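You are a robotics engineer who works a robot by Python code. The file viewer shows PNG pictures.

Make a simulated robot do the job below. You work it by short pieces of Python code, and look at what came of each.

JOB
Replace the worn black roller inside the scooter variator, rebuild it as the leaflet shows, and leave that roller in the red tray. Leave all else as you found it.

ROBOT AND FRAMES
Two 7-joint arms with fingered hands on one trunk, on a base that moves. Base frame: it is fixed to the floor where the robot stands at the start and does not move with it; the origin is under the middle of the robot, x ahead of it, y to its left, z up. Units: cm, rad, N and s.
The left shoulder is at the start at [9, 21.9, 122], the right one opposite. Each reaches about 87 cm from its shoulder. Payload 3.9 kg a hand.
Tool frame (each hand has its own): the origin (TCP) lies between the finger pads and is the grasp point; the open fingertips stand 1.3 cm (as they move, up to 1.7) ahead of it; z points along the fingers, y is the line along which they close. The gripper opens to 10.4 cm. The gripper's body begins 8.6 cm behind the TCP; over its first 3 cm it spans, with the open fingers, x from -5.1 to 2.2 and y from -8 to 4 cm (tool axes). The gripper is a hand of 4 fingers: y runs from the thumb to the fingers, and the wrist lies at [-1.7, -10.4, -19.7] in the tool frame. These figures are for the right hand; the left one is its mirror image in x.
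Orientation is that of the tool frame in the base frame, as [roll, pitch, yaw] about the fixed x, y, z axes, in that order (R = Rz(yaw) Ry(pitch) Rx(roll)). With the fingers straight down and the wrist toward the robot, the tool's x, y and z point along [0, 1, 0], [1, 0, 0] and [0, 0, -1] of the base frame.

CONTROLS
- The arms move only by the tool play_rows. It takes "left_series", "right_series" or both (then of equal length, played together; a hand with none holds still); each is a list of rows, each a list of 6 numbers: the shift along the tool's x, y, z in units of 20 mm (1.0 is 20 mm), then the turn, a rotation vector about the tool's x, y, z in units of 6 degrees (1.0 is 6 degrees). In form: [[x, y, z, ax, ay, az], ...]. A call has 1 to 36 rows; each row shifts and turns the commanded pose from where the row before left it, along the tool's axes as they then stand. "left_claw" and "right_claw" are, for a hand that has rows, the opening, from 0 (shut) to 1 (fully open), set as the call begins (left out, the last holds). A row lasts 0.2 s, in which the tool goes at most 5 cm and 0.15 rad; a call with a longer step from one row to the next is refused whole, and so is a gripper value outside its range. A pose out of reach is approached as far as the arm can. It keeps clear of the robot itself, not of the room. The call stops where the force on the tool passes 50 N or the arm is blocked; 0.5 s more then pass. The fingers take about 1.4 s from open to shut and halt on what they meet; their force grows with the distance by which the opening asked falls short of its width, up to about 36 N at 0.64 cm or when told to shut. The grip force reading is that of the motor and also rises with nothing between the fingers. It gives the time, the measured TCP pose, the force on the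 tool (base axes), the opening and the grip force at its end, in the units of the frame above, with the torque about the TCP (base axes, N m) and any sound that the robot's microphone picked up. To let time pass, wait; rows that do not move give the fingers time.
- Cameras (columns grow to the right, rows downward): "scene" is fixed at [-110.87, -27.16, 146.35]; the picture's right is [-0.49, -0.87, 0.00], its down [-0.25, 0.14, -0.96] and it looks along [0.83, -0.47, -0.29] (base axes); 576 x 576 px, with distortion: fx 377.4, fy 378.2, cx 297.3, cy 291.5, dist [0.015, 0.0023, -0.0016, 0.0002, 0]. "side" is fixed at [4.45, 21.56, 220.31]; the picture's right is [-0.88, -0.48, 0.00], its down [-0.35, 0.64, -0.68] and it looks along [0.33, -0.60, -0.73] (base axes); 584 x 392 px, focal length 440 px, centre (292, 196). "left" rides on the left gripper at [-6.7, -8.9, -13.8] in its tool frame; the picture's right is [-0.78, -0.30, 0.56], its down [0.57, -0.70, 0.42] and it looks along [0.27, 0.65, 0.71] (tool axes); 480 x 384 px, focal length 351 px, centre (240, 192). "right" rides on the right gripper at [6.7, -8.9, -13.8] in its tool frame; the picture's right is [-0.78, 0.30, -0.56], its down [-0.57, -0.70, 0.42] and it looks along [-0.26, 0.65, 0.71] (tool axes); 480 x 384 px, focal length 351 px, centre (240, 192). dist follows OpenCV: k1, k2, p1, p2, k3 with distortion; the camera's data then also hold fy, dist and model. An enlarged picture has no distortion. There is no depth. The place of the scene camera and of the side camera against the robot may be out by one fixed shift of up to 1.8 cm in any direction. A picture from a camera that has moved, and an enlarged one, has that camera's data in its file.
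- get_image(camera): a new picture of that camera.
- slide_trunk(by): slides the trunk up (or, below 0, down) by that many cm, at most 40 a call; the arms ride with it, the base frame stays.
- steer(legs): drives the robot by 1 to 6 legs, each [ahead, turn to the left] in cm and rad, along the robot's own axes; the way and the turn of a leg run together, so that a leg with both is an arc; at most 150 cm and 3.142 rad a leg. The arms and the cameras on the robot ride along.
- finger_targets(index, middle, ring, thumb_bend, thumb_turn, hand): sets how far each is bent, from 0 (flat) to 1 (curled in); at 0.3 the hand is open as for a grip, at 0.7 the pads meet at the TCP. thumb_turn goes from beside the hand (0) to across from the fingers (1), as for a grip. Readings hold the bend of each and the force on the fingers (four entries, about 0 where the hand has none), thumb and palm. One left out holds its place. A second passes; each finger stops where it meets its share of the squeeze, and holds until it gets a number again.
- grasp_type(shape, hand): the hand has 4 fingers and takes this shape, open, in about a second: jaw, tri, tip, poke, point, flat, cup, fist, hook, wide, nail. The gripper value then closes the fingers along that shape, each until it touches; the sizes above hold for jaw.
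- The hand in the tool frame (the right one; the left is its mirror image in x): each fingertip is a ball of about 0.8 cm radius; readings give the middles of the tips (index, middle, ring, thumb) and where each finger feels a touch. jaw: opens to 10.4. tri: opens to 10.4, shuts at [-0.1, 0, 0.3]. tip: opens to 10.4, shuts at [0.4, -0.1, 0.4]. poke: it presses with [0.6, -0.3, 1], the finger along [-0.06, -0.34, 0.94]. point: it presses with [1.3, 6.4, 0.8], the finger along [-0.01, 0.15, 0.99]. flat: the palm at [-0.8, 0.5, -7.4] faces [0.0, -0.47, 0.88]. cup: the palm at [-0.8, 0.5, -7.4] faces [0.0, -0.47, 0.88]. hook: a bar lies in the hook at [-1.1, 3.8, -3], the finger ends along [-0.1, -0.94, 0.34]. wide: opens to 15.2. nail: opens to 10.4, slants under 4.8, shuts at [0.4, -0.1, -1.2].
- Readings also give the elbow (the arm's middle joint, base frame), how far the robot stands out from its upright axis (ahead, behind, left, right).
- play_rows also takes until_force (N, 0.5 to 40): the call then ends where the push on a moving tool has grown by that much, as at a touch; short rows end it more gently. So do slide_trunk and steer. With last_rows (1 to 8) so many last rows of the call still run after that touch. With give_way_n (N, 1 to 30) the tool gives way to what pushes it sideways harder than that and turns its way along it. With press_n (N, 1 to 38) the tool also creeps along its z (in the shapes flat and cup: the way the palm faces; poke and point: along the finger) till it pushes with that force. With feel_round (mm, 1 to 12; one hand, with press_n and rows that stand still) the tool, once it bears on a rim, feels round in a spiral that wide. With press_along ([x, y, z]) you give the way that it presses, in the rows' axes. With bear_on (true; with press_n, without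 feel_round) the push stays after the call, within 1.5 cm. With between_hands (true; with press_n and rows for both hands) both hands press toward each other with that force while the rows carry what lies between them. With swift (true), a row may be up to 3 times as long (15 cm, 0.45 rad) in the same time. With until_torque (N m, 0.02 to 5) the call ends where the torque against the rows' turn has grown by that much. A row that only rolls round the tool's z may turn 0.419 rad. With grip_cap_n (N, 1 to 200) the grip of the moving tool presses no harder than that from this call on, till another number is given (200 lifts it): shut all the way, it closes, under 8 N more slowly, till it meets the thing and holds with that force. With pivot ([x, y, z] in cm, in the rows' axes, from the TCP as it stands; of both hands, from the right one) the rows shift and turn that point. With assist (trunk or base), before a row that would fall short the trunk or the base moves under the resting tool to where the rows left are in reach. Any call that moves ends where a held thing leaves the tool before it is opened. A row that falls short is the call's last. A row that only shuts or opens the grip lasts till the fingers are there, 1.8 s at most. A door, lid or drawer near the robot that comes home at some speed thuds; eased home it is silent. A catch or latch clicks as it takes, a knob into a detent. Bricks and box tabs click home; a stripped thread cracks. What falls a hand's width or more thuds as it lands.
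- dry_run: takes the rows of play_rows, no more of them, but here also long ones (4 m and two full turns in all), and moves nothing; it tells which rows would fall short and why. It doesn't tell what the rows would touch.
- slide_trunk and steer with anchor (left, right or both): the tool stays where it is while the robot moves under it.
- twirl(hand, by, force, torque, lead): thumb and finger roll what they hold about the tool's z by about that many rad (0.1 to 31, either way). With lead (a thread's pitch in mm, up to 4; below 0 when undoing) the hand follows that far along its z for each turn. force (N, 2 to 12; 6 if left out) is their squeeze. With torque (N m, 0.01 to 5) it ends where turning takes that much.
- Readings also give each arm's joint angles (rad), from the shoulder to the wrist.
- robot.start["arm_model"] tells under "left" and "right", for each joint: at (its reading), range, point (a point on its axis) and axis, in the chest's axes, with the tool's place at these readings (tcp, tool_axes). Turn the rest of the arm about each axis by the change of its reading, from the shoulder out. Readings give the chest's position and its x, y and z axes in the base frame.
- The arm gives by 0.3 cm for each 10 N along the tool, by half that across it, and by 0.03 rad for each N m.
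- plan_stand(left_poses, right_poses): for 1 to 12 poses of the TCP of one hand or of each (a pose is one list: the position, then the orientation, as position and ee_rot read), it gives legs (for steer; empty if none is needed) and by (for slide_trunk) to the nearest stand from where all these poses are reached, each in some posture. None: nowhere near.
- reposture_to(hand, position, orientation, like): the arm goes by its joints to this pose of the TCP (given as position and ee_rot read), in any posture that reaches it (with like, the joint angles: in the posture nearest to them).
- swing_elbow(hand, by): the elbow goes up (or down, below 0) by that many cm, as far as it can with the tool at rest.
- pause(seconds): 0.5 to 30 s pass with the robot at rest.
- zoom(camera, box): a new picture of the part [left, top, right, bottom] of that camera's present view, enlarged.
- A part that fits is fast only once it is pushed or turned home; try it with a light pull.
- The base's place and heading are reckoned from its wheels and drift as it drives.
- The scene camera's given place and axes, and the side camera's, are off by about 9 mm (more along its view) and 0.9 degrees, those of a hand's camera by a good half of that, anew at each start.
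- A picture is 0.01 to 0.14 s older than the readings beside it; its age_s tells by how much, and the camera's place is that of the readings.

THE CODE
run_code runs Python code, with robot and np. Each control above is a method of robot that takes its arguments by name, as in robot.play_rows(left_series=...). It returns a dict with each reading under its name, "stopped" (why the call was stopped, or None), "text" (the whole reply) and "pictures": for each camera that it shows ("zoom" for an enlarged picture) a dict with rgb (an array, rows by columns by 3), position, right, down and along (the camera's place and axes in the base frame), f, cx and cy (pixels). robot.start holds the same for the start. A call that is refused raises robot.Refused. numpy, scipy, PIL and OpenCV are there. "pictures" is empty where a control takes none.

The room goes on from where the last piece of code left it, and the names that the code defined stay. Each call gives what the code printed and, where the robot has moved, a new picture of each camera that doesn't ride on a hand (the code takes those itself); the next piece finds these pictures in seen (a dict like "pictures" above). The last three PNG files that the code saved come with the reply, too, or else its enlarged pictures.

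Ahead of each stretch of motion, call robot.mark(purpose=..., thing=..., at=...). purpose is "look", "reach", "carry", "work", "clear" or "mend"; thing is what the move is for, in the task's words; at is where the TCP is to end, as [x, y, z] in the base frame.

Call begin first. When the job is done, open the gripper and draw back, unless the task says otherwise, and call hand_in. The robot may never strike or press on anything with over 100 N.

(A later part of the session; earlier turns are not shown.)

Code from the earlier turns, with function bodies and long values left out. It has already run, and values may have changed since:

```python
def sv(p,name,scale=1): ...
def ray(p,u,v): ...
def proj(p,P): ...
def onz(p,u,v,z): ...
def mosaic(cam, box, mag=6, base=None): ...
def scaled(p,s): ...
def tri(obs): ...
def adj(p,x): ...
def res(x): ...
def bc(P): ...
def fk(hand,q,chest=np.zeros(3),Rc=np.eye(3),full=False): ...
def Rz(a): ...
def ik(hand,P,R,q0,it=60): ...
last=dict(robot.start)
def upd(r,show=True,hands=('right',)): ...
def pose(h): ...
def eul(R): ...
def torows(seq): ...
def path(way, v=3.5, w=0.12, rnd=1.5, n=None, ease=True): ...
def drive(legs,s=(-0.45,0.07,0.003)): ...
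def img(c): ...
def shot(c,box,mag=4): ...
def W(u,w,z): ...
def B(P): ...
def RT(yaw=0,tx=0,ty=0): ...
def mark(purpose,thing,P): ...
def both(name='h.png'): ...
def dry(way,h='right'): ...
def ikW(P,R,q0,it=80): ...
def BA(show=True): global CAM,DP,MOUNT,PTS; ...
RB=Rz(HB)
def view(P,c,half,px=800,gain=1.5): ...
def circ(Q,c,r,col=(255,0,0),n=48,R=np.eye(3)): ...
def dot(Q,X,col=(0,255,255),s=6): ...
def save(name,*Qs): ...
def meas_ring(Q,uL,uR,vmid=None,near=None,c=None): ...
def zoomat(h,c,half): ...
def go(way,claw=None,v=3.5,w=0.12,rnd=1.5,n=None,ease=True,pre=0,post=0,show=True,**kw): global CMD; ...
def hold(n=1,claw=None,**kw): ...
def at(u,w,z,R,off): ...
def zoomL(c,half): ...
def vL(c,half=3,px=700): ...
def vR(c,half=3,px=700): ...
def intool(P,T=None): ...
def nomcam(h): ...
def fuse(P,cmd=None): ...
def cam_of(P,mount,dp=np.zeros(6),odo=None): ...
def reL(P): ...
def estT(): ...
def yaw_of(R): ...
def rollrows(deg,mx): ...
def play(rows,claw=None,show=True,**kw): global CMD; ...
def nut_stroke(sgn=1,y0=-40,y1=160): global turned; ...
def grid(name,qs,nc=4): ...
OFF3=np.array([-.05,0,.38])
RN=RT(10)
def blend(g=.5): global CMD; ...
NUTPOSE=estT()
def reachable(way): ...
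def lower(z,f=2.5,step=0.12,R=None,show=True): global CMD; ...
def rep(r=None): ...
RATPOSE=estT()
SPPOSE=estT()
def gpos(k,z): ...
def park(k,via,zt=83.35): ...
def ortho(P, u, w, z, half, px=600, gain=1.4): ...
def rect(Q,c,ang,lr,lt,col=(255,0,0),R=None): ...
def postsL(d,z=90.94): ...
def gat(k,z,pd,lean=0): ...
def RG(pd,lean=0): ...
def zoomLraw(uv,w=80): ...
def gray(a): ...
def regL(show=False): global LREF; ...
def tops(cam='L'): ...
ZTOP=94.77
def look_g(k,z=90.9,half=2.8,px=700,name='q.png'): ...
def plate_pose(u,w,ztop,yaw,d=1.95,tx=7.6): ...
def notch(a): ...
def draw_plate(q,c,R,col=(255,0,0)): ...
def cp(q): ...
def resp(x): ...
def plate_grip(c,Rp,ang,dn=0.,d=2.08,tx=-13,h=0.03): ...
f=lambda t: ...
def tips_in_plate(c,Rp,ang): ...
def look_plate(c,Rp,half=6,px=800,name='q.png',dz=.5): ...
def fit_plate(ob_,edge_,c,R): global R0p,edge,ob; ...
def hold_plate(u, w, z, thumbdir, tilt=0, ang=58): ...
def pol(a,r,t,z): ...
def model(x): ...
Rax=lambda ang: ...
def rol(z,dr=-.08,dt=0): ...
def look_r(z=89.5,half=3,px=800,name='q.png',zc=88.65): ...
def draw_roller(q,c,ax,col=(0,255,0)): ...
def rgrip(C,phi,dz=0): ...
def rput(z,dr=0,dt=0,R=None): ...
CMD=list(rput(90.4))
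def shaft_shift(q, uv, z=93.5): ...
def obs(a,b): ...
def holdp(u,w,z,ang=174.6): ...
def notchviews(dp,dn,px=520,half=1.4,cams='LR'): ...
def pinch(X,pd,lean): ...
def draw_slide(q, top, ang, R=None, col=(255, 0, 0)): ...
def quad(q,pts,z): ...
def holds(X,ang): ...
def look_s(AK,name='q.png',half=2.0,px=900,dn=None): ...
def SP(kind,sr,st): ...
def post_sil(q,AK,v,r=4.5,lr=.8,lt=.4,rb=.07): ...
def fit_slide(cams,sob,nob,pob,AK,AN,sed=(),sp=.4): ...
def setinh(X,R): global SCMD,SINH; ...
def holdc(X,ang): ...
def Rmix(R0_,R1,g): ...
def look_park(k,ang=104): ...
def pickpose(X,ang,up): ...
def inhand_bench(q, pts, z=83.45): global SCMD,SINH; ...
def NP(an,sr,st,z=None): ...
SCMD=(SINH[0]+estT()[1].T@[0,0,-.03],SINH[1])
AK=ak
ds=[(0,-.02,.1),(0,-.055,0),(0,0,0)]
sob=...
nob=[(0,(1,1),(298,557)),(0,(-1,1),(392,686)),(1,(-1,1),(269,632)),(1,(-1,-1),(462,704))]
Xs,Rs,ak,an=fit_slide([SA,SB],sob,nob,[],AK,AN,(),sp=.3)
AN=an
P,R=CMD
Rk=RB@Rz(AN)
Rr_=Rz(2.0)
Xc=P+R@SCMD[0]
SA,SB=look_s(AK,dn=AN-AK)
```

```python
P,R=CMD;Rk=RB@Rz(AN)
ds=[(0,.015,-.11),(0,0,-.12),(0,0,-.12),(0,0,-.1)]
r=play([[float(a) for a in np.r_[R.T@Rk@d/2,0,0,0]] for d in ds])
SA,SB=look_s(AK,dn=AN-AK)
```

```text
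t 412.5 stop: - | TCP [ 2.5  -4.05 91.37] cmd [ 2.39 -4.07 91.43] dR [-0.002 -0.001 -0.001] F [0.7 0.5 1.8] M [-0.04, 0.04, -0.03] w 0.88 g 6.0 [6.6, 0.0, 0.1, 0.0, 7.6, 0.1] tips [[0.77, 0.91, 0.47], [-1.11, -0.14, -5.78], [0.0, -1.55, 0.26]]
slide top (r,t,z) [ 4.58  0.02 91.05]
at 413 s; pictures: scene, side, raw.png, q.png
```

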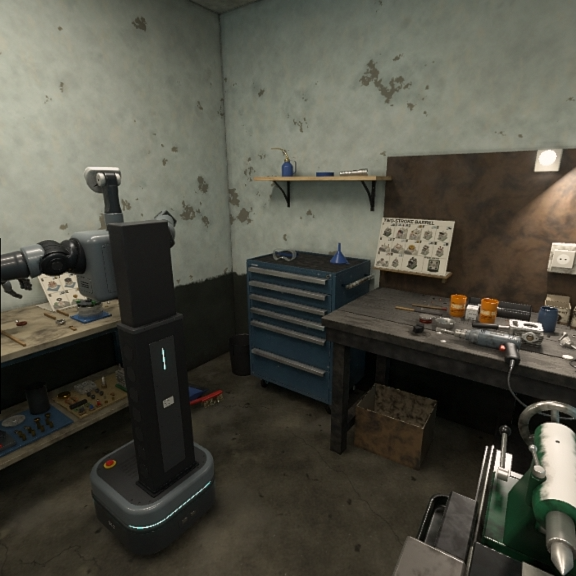

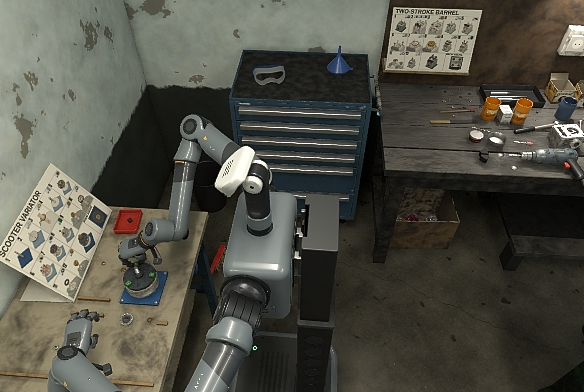

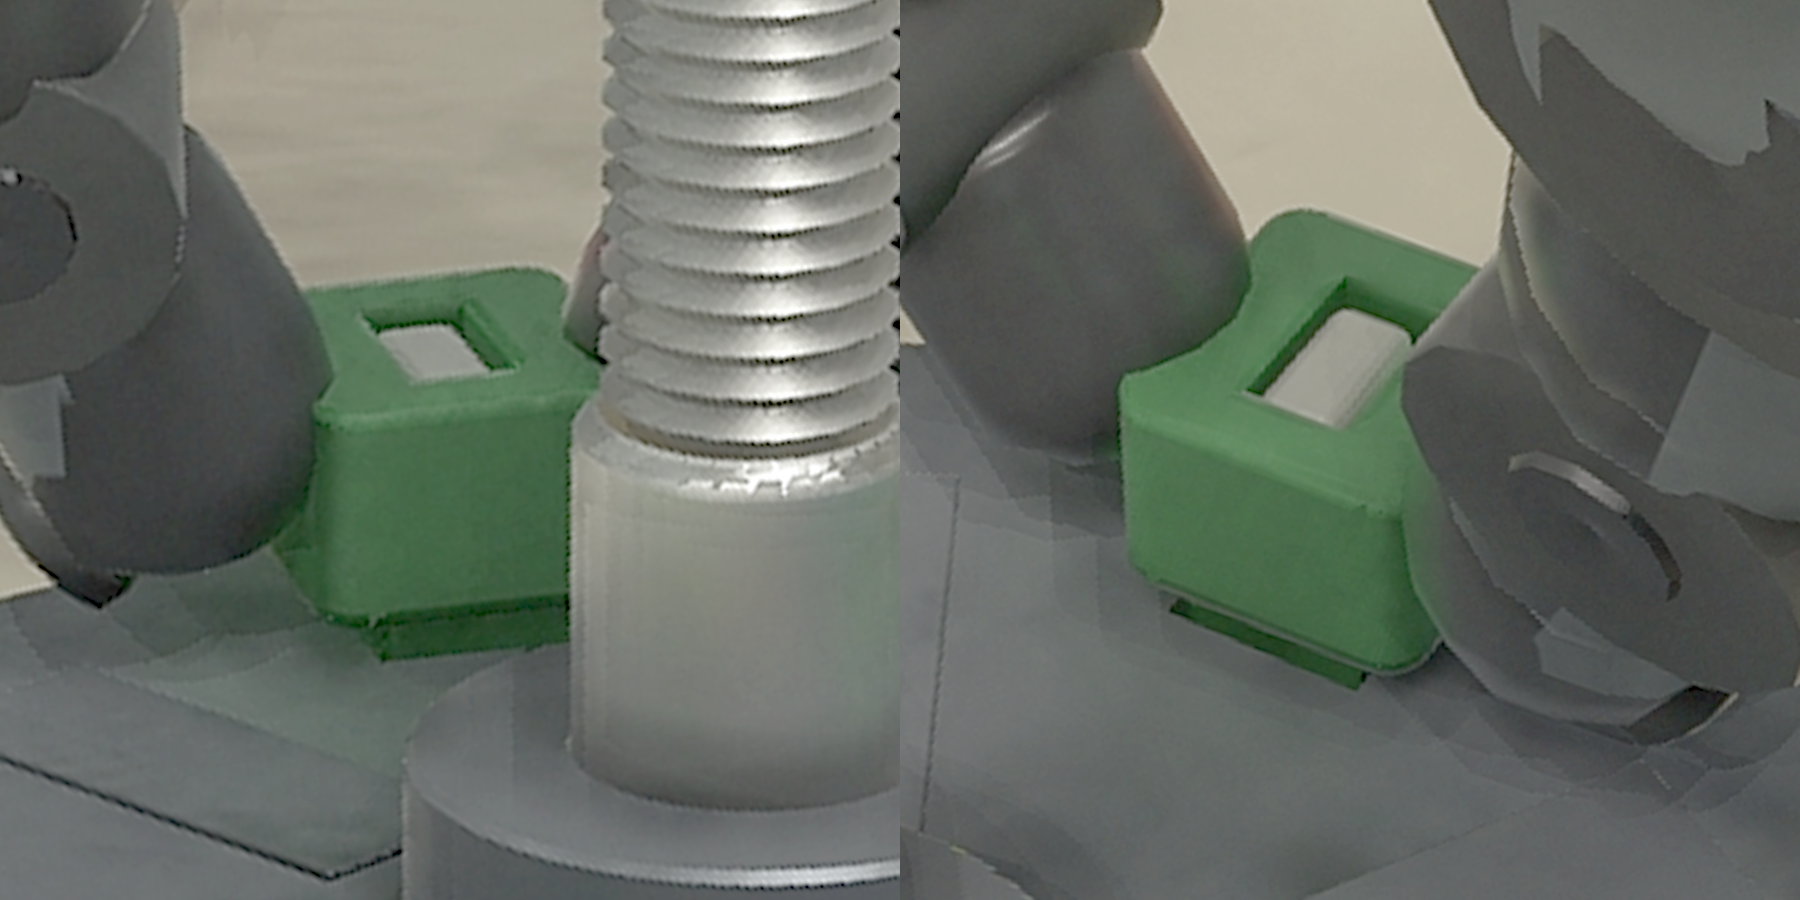

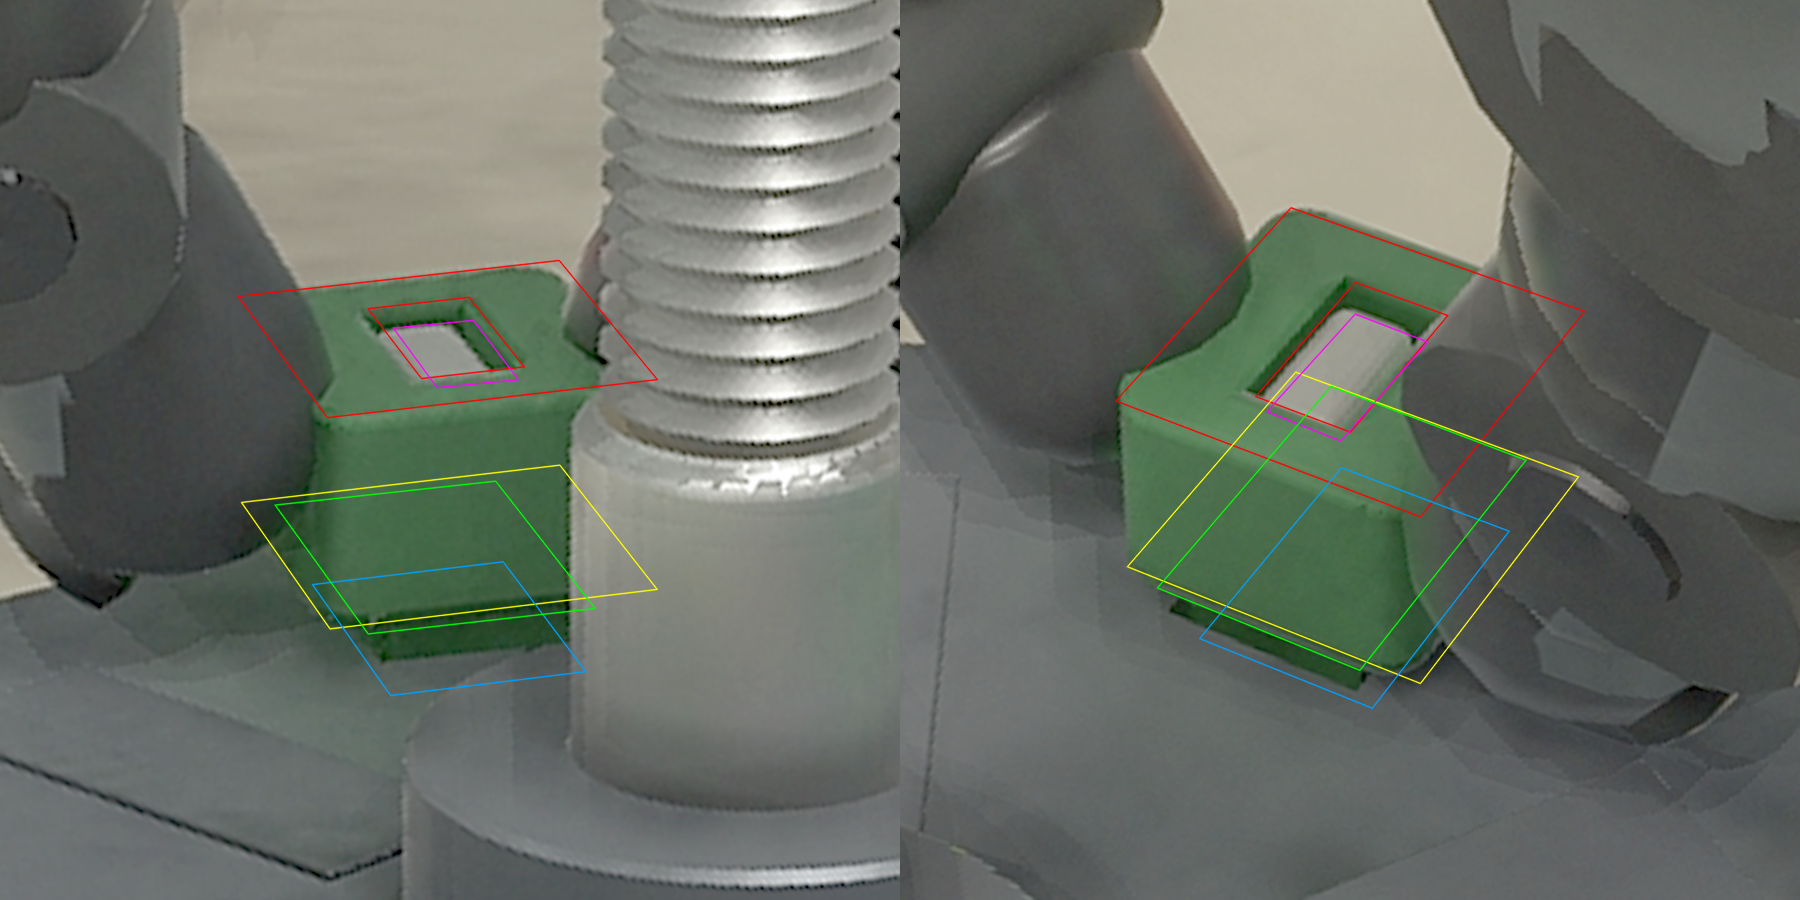

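```python
P,R=CMD
print(B(SPPOSE[0]),B(NUTPOSE[0]),B(RATPOSE[0]),np.round(RB.T@RN,3),OFF3, [yaw_of(x[1]) if False else np.round(RB.T@x[1],2)[0].tolist() for x in (SPPOSE,NUTPOSE,RATPOSE)])
Pe_=W(1.2,-12,96)
mark('clear','green slide',Pe_)
r=play([[0.]*6],claw=0.27,show=False)
way=[(P+[0,0,2.5],R),(P+RB@[0,-1.5,4.5],Rmix(R,RN,.3)),(Pe_,RN)]
r=go(way,v=2.5,w=0.1,rnd=1.0)
regL();qs=[]
for a_ in(59.5,179.5,299.5):
    q=vL(pol(a_,4.5,0,90.5),1.5,520);q['rgb']=(255*(q['rgb']/255.)**.75).astype(np.uint8);qs.append(q)
save('n.png',*qs)
a=vL(W(0,0,90.5),6.5,800);b=vL(W(0,-27,84),2.5,800);circ(b,W(-.15,-27.05,84.9),1.2);circ(b,W(-.05,-27.1,83.9),1.6);save('q.png',a,b)
```

```text
[ -0.04451684 -27.02098483  85.18069201] [ -0.14961732 -26.9858777   83.74116853] [ 1.92358363 12.97350917 83.52650744] [[-0.174  0.985  0.   ]
 [ 0.985  0.174  0.   ]
 [ 0.     0.    -1.   ]] [-0.05  0.    0.38] [[-0.17, 0.98, -0.0], [-0.17, 0.98, -0.0], [-0.17, 0.99, 0.0]]
t 415.8 stop: - | TCP [  1.28 -11.98  96.01] cmd [  1.2 -12.   96. ] dR [-0.002 -0.     0.002] F [-0.8 -0.6  0.3] M [0.0, 0.0, 0.02] w 2.65 g 0.0 [0.1, 0.0, 0.1, 0.0, 0.1, 0.0] tips [[0.91, 2.09, 0.52], [-1.07, -0.24, -4.6], [0.02, -2.33, 0.26]]
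at 416 s; pictures: scene, side, n.png, q.png
```

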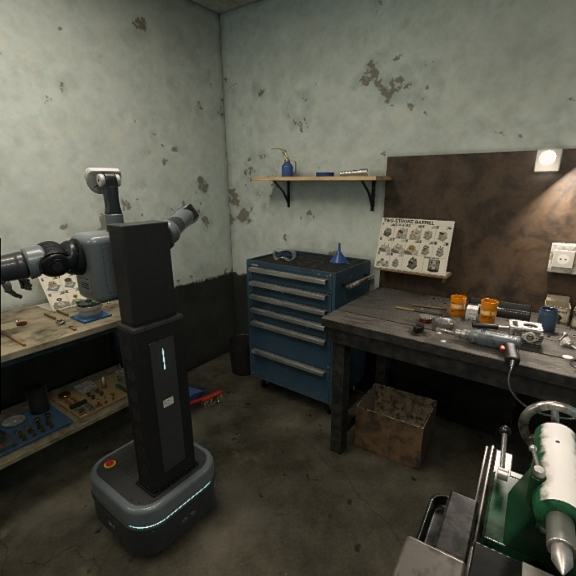

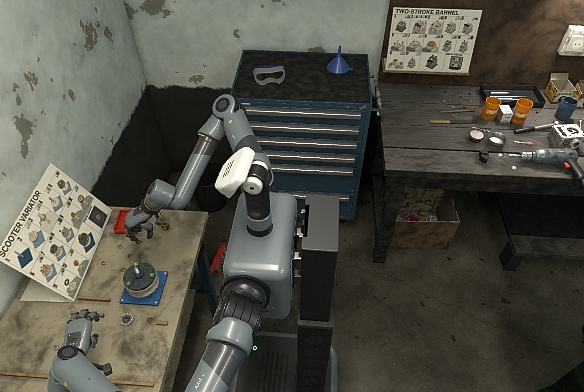

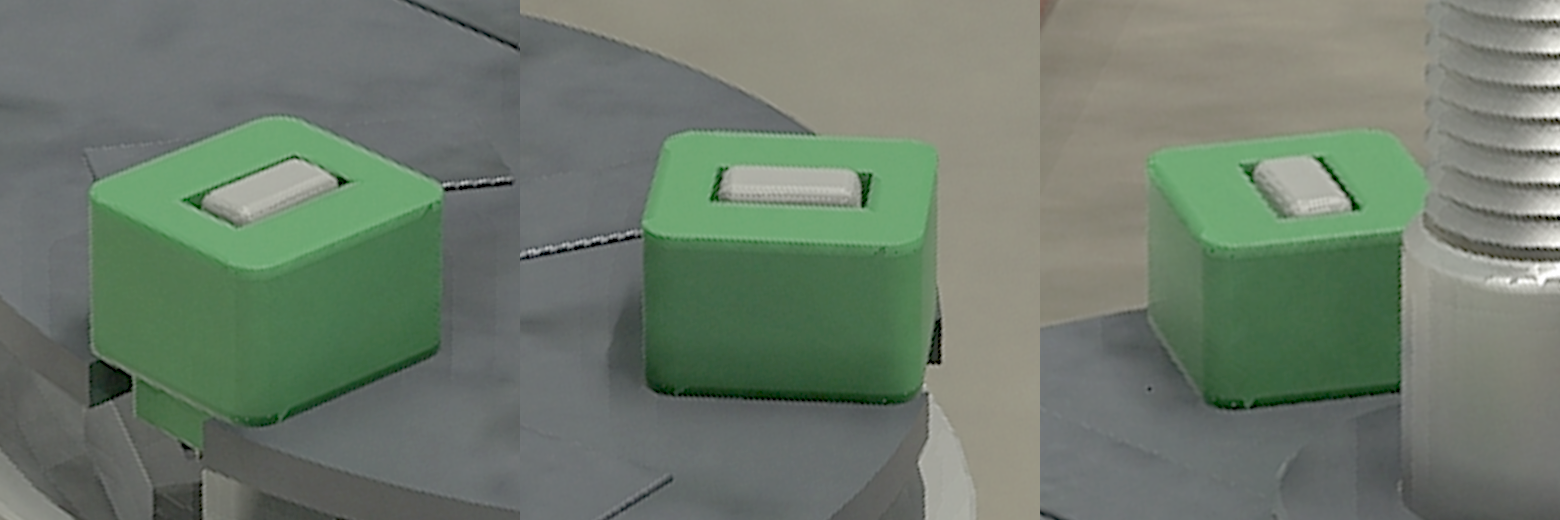

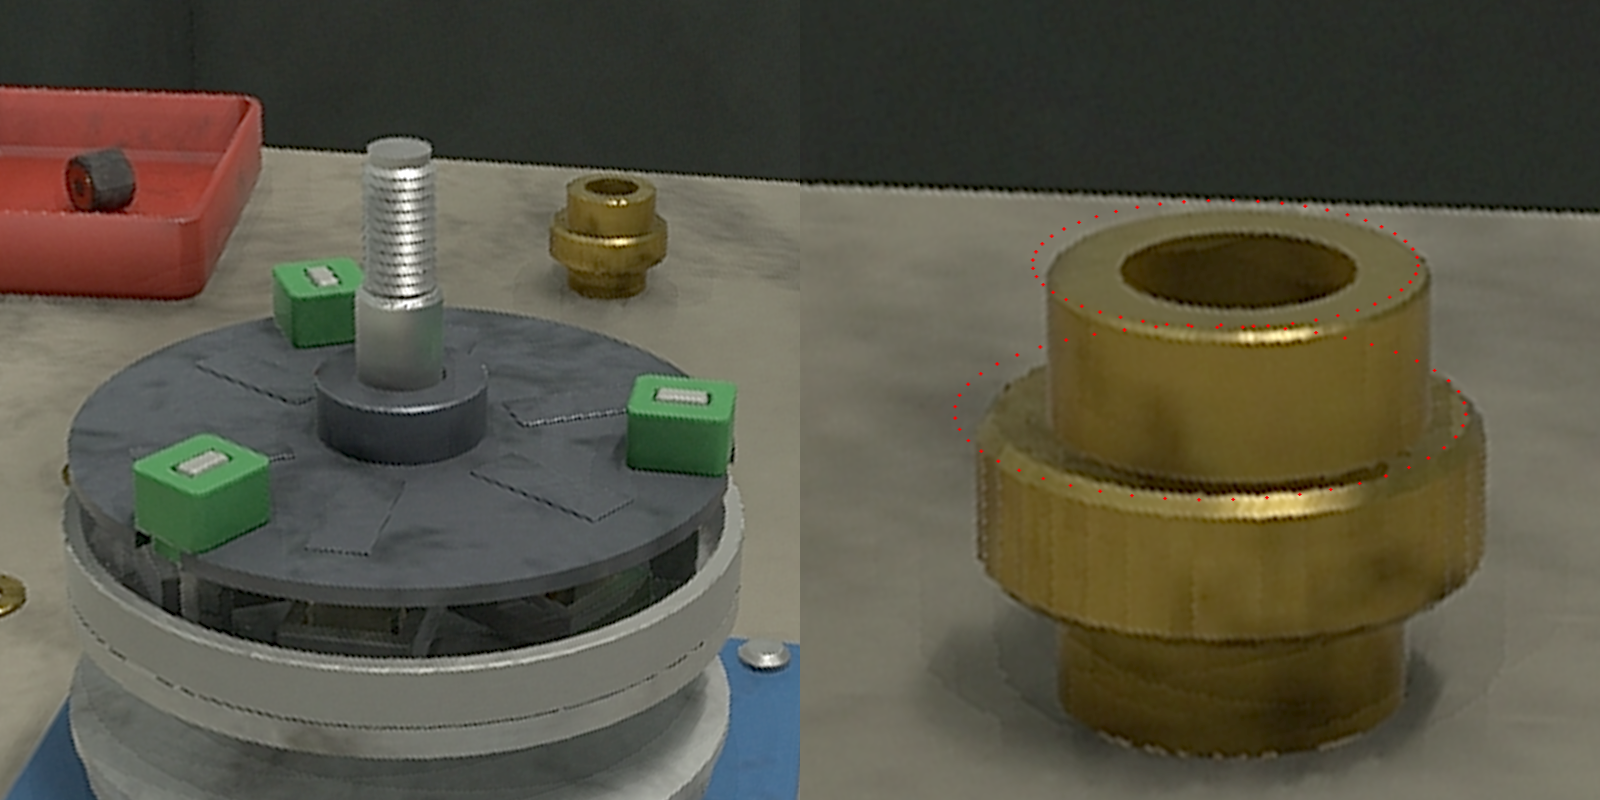

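```python
Xsp=W(-.2,-27.05,84.9)
Tg=(W(-.15,-27.05,85.12),RN)
mark('reach','brass spacer',Tg[0])
upd(robot.grasp_type(shape='tri',hand='right'),False)
way=[(W(0,-25,91.5),RN),(Tg[0]+[0,0,1.7],RN)]
print(reachable(way))
r=go(way,claw=0.38,v=3.3,rnd=2.5)
def look_c(c,rings,half=3,px=800,name='q.png',gain=.75):
    regL();P,R=estT();raw=[];qs=[]
    for f in(vL,vR):
        q=f(c,half,px);q['rgb']=(255*(q['rgb']/255.)**gain).astype(np.uint8);raw.append(cp(q))
        for cc,rr,col in rings:circ(q,cc,rr,col)
        for i in(0,1,3):dot(q,P+R@last['right_fingertips'][i])
        qs.append(q)
    save(name,*qs);return raw
ra=look_c(Xsp,[(Xsp,1.2,(255,0,0)),(Xsp,.75,(255,0,0))])
```

```text
True
t 418.8 stop: - | TCP [ -0.21 -26.98  86.76] cmd [ -0.15 -27.05  86.82] dR [-0.001  0.001  0.002] F [-0.1  0.5 -0.7] M [-0.01, -0.01, -0.01] w 3.94 g 0.1 [0.0, 0.0, 0.1, 0.0, 0.0, 0.0] tips [[0.95, 2.64, 0.42], [-1.16, 2.66, 0.4], [-0.02, -2.89, 0.25]]
at 419 s; pictures: scene, side, q.png
```

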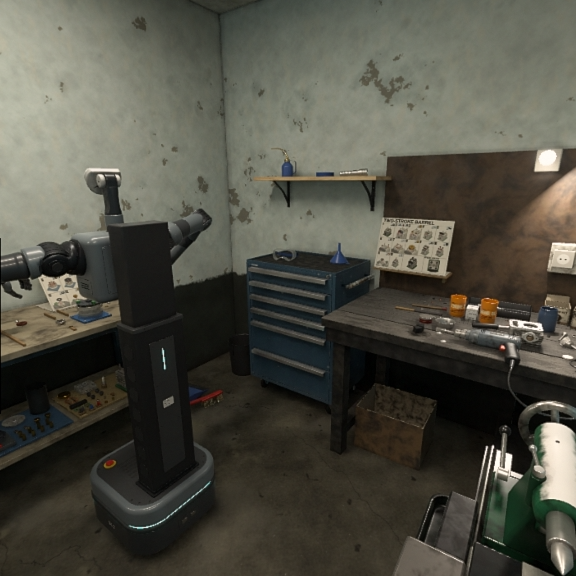

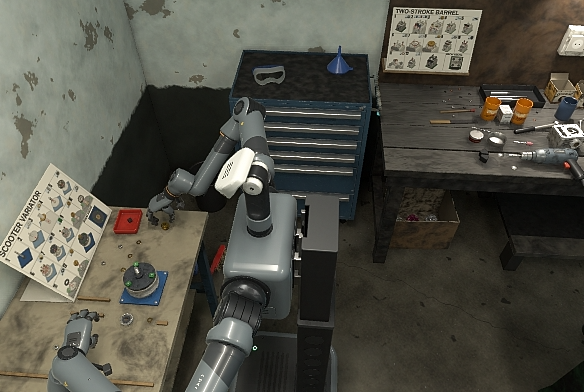

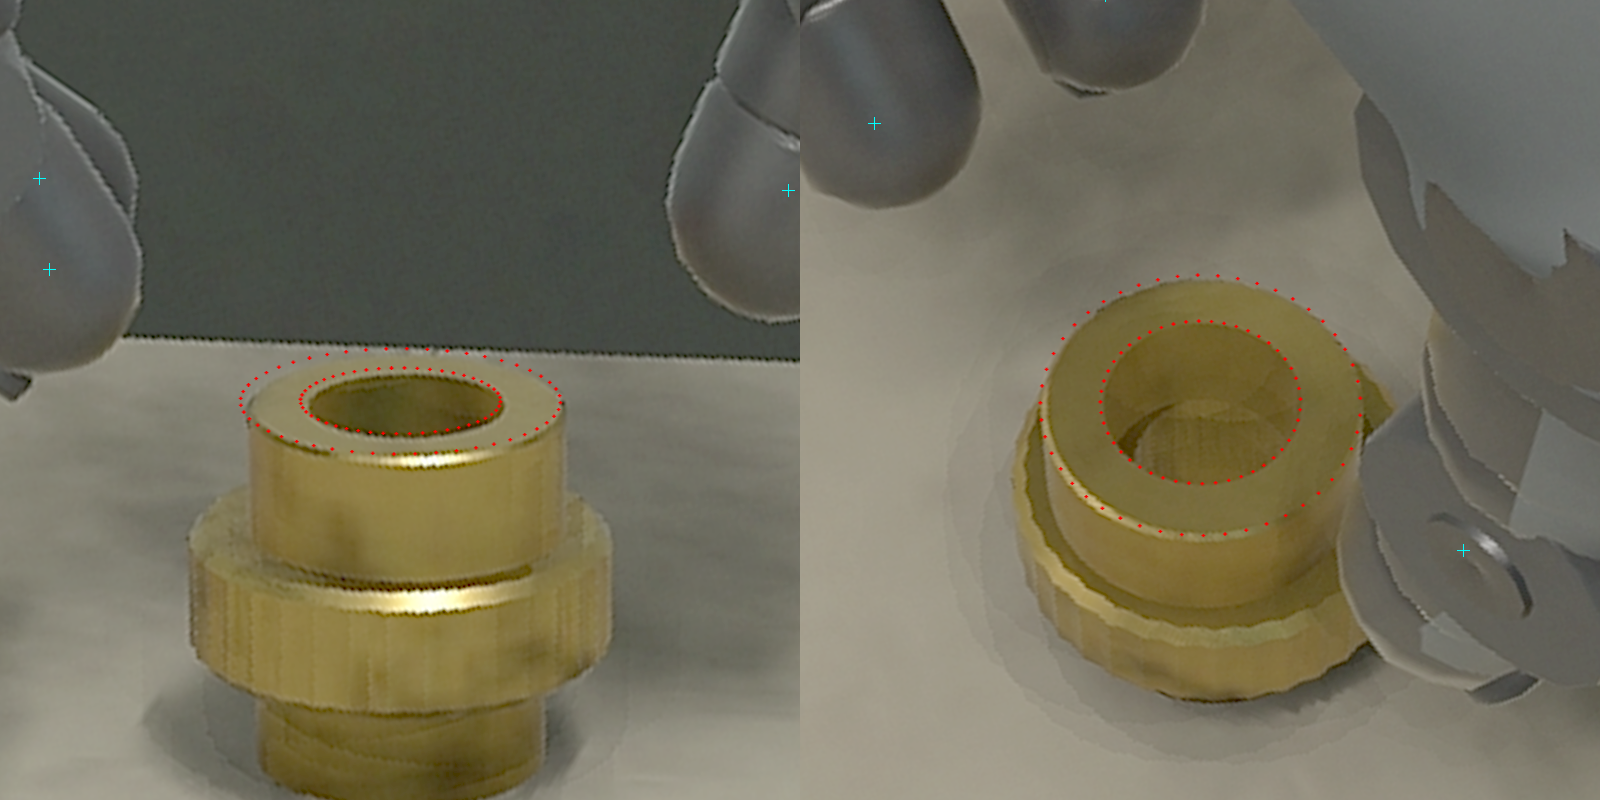

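```python
r=go([(W(-.17,-27.07,85.17),RN)],v=0.9,show=False)
r=play([[0.]*6]*2,claw=0,grip_cap_n=8)
print(last['right_touch'])
ra=look_c(Xsp,[(Xsp,1.2,(255,0,0)),(Xsp,.75,(255,0,0))])
```

```text
t 421.5 stop: - | TCP [ -0.04 -26.98  85.18] cmd [ -0.17 -27.07  85.17] dR [-0.001  0.     0.002] F [0.7 0.1 0.4] M [0.01, -0.02, -0.01] w 1.63 g 6.5 [2.6, 3.6, 0.0, 0.0, 5.2, 0.0] tips [[0.73, 1.7, 0.36], [-1.11, 1.33, 0.39], [0.0, -1.87, 0.36]]
[[0.65, 1.02, 0.42], [-0.66, 0.92, 0.65], None, [-0.03, -1.07, 0.31]]
at 421 s; pictures: scene, side, q.png
```

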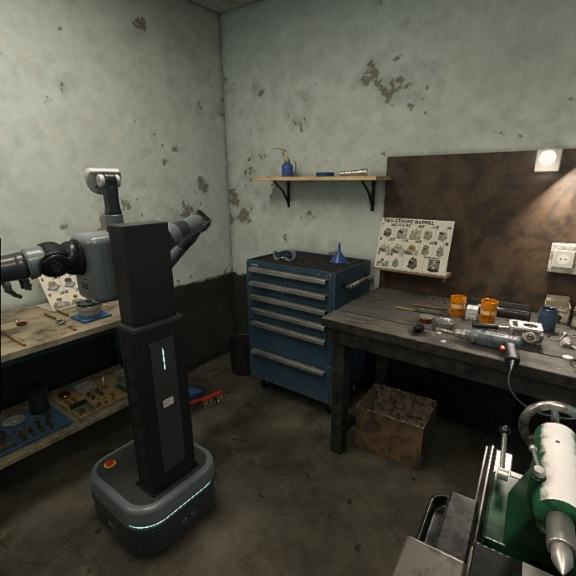

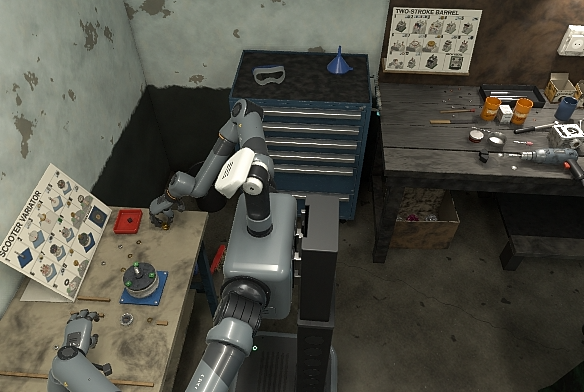

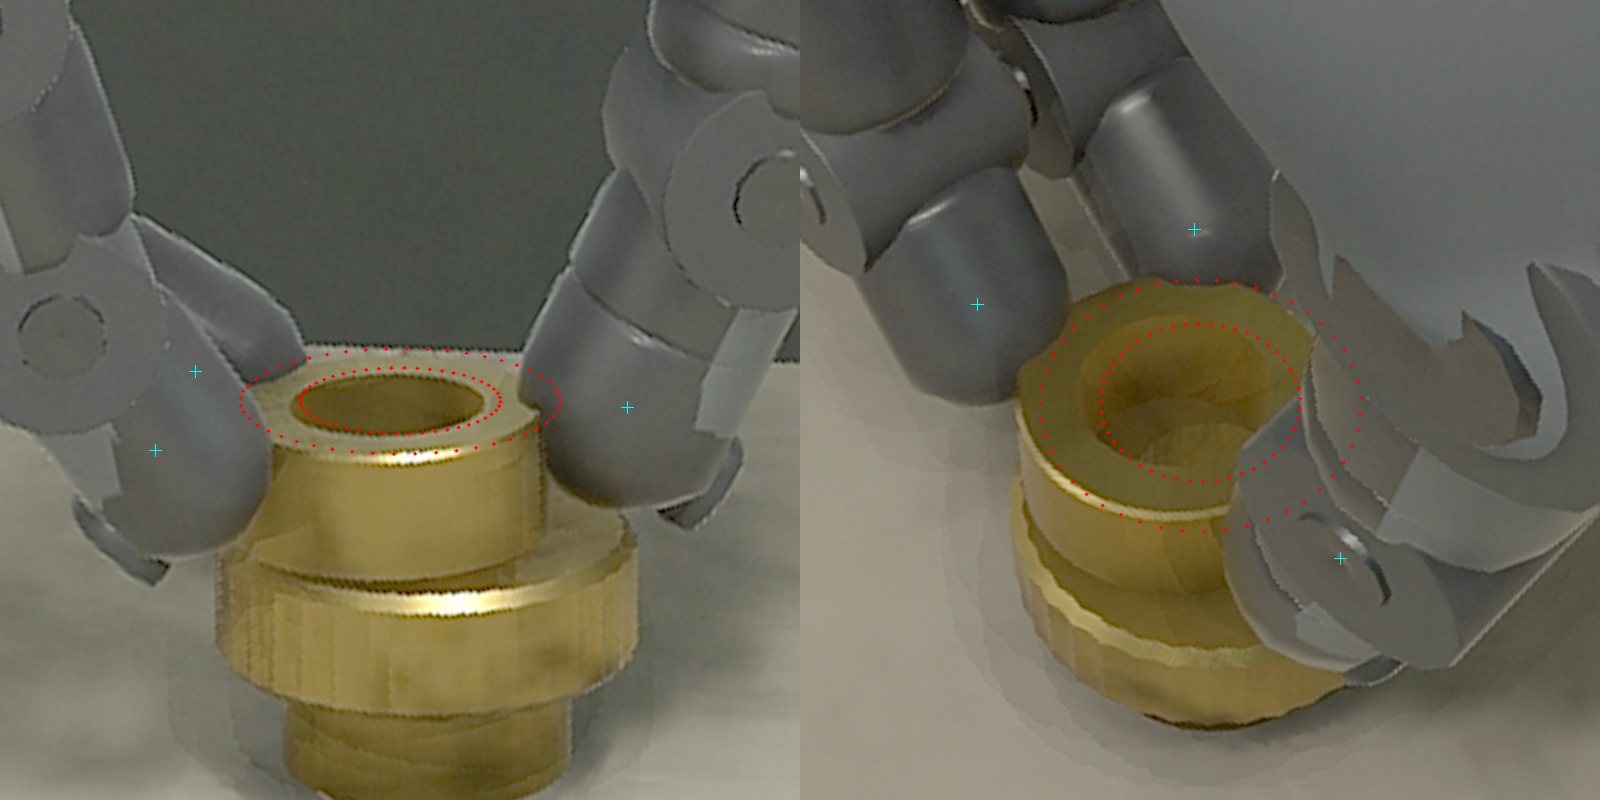

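```python
P,R=CMD
mark('carry','brass spacer',W(0,0,92.25))
way=[(P+[0,0,3],RN),(W(0,-14,97),RN),(W(0,-1,98.3),RN),(W(0,0,97.6),RN),(W(0,0,96.6),RN)]
r=go(way,v=3.2,rnd=1.5)
c=W(0,0,96.33)
ra=look_c(W(0,0,95.4),[(c,1.2,(255,0,0)),(c,.75,(255,0,0)),(W(0,0,ZTOP),.5,(0,255,0))],half=2.5,px=900)
```

```text
t 424.7 stop: - | TCP [-0.05  0.08 96.62] cmd [-0.  -0.  96.6] dR [ 0.    -0.004 -0.001] F [ 0.1  0.6 -0.5] M [0.03, 0.0, 0.01] w 1.53 g 8.3 [3.7, 3.7, 0.0, 0.0, 7.0, 0.1] tips [[0.83, 1.56, 0.31], [-1.11, 1.33, 0.39], [0.0, -1.87, 0.36]]
at 425 s; pictures: scene, side, q.png
```

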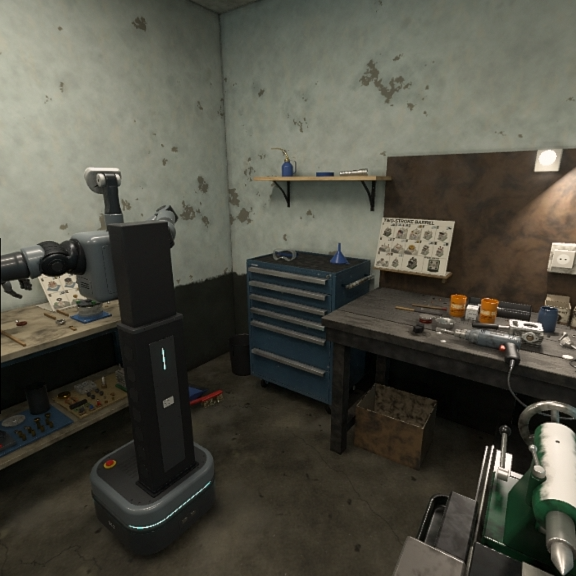

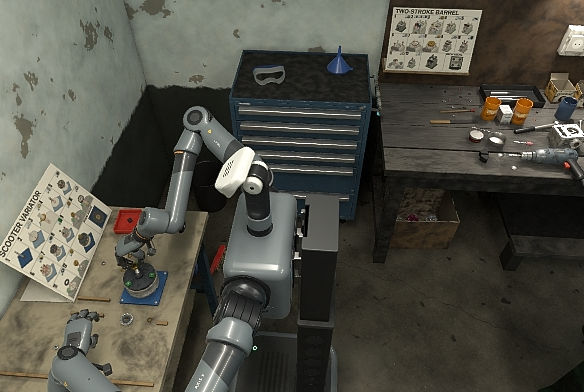

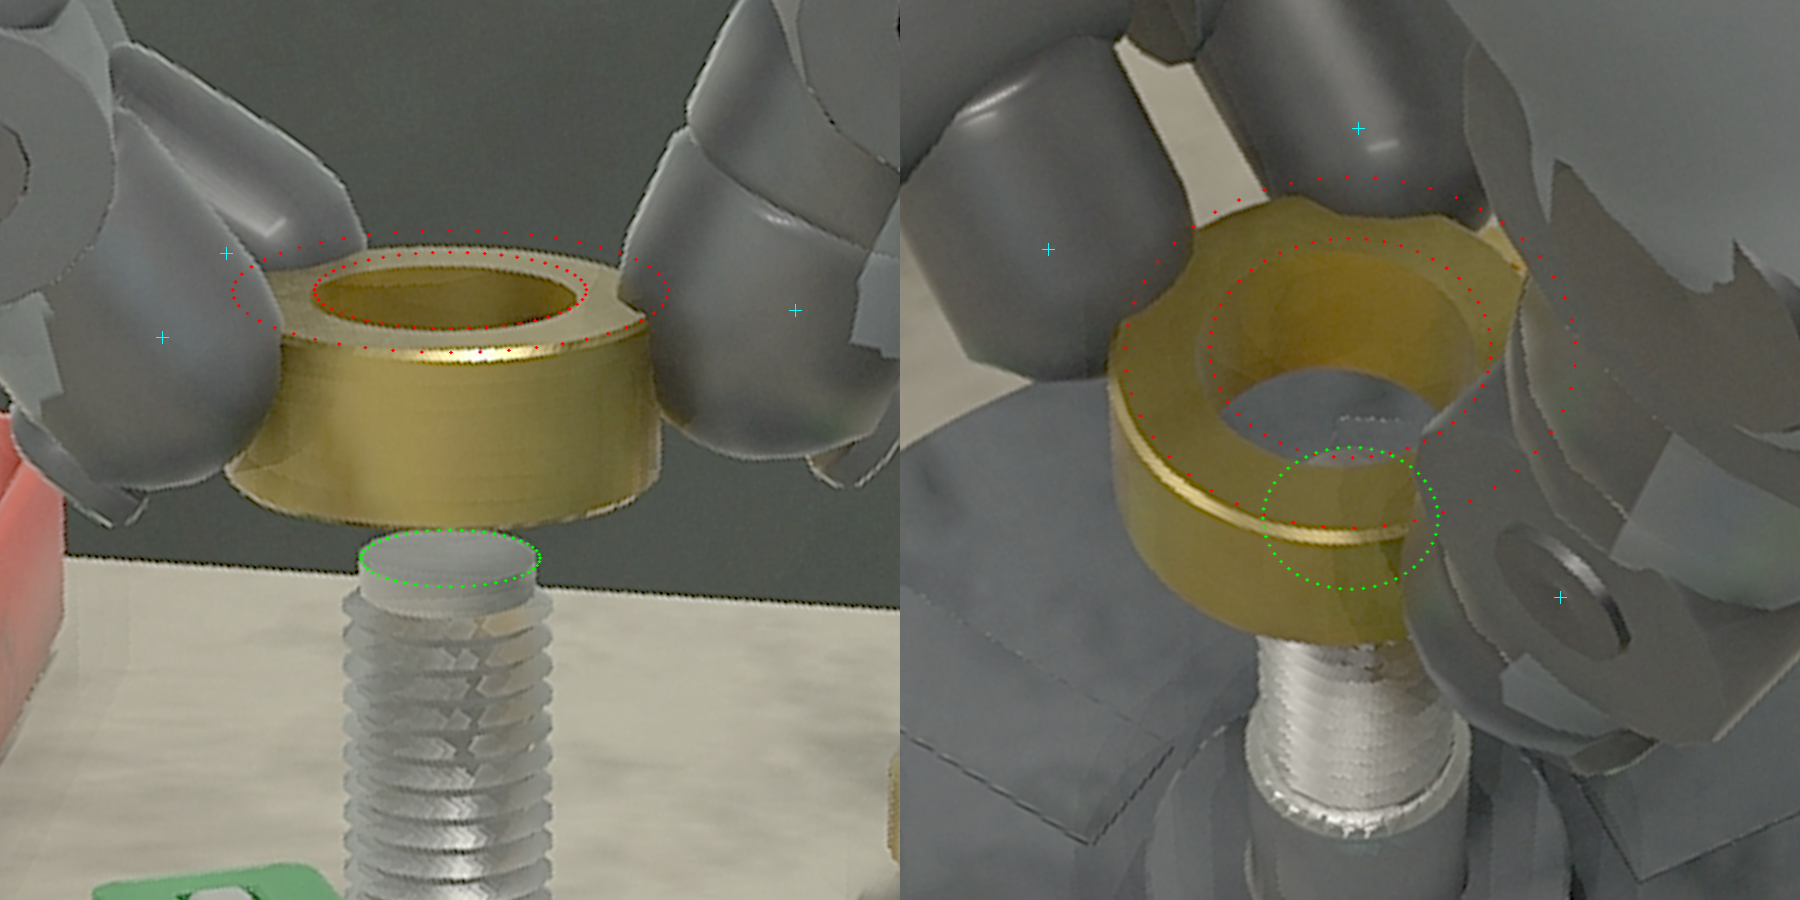

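```python
r=go([(W(0.01,-.12,96.2),RN)],n=1,ease=False,show=False)
r=lower(93.9,f=3,step=0.35,show=False)
if not r['stopped']: r=lower(92.2,f=3,step=0.17,show=False)
rep(r)
c=W(0,0,92.0)
ra=look_c(W(0,0,92),[(c,1.2,(255,0,0)),(W(0,0,ZTOP),.5,(0,255,0))],half=3,px=900)
```

```text
t 429.5 stop: - | TCP [ 0.12 -0.   92.32] cmd [ 0.01 -0.12 92.2 ] dR [ 0.    -0.005 -0.001] F [-0.5  0.3  0.6] M [-0.02, -0.01, -0.02] w 1.64 g 8.1 [3.4, 5.2, 0.0, 0.0, 8.0, 0.0] tips [[0.88, 1.63, 0.26], [-1.11, 1.33, 0.39], [-0.06, -1.82, 0.3]]
at 430 s; pictures: scene, side, q.png
```

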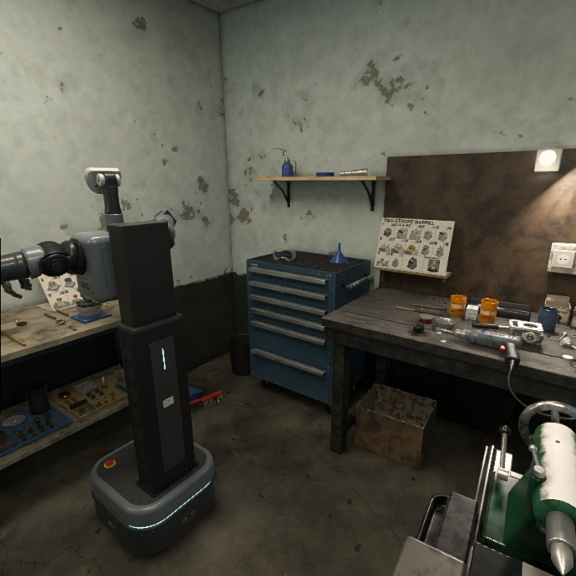

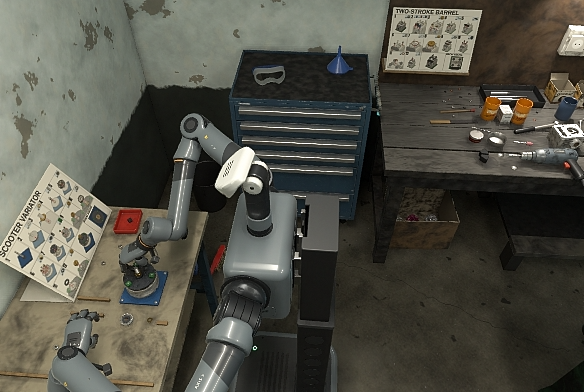

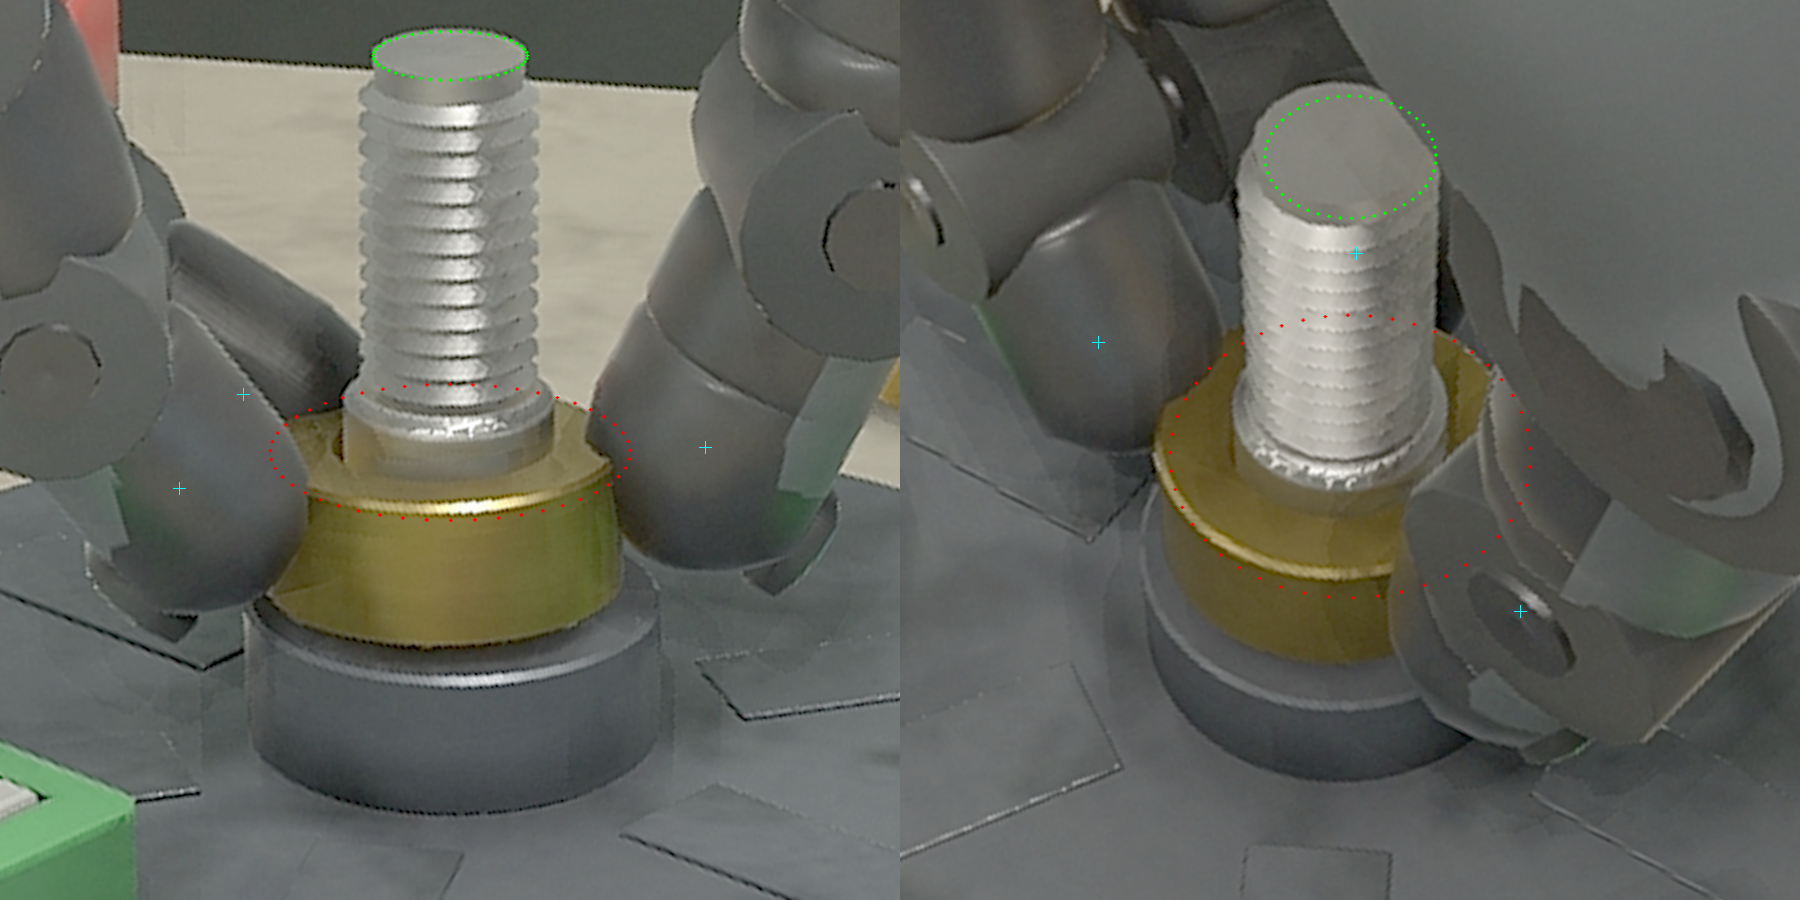

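```python
P,R=CMD
mark('clear','brass spacer',W(0,0,97.5))
r=play([[0.]*6],claw=0.31,show=False)
r=go([(W(0,0,97),RN)],v=2.2,show=False)
Xr=W(2.0,12.97,83.45)
Tg=(W(1.95,12.95,83.53),RN)
mark('reach','ratchet with washer',Tg[0])
way=[(W(.5,4,98),RN),(W(1.9,12.8,93),RN),(Tg[0]+[0,0,1.7],RN)]
print(reachable(way+[Tg]))
r=go(way,claw=0.54,v=3.3,rnd=2)
ra=look_c(Xr,[(Xr,2.1,(255,0,0)),(Xr,.65,(255,0,0))],half=3.5,px=900)
q=vL(W(0,0,92),3,700);circ(q,W(0,0,92),1.2);save('s.png',q)
```

```text
True
t 434.6 stop: - | TCP [ 1.94 12.94 85.26] cmd [ 1.95 12.95 85.23] dR [-0.001 -0.005 -0.   ] F [ 0.5 -0.3 -0.3] M [-0.02, 0.01, 0.0] w 5.45 g 0.0 [0.0, 0.0, 0.0, 0.0, 0.0, 0.1] tips [[0.96, 3.55, 0.33], [-1.07, 3.57, 0.41], [-0.09, -3.66, 0.37]]
regL [-0.014  0.051  0.006 -0.001 -0.001 -0.001] [('C', 0.92), ('N1', 0.72), ('l2', 0.92)] [-0.2 -0.   0.1 -0.3  0.   0.2]
at 435 s; pictures: scene, side, q.png, s.png
```

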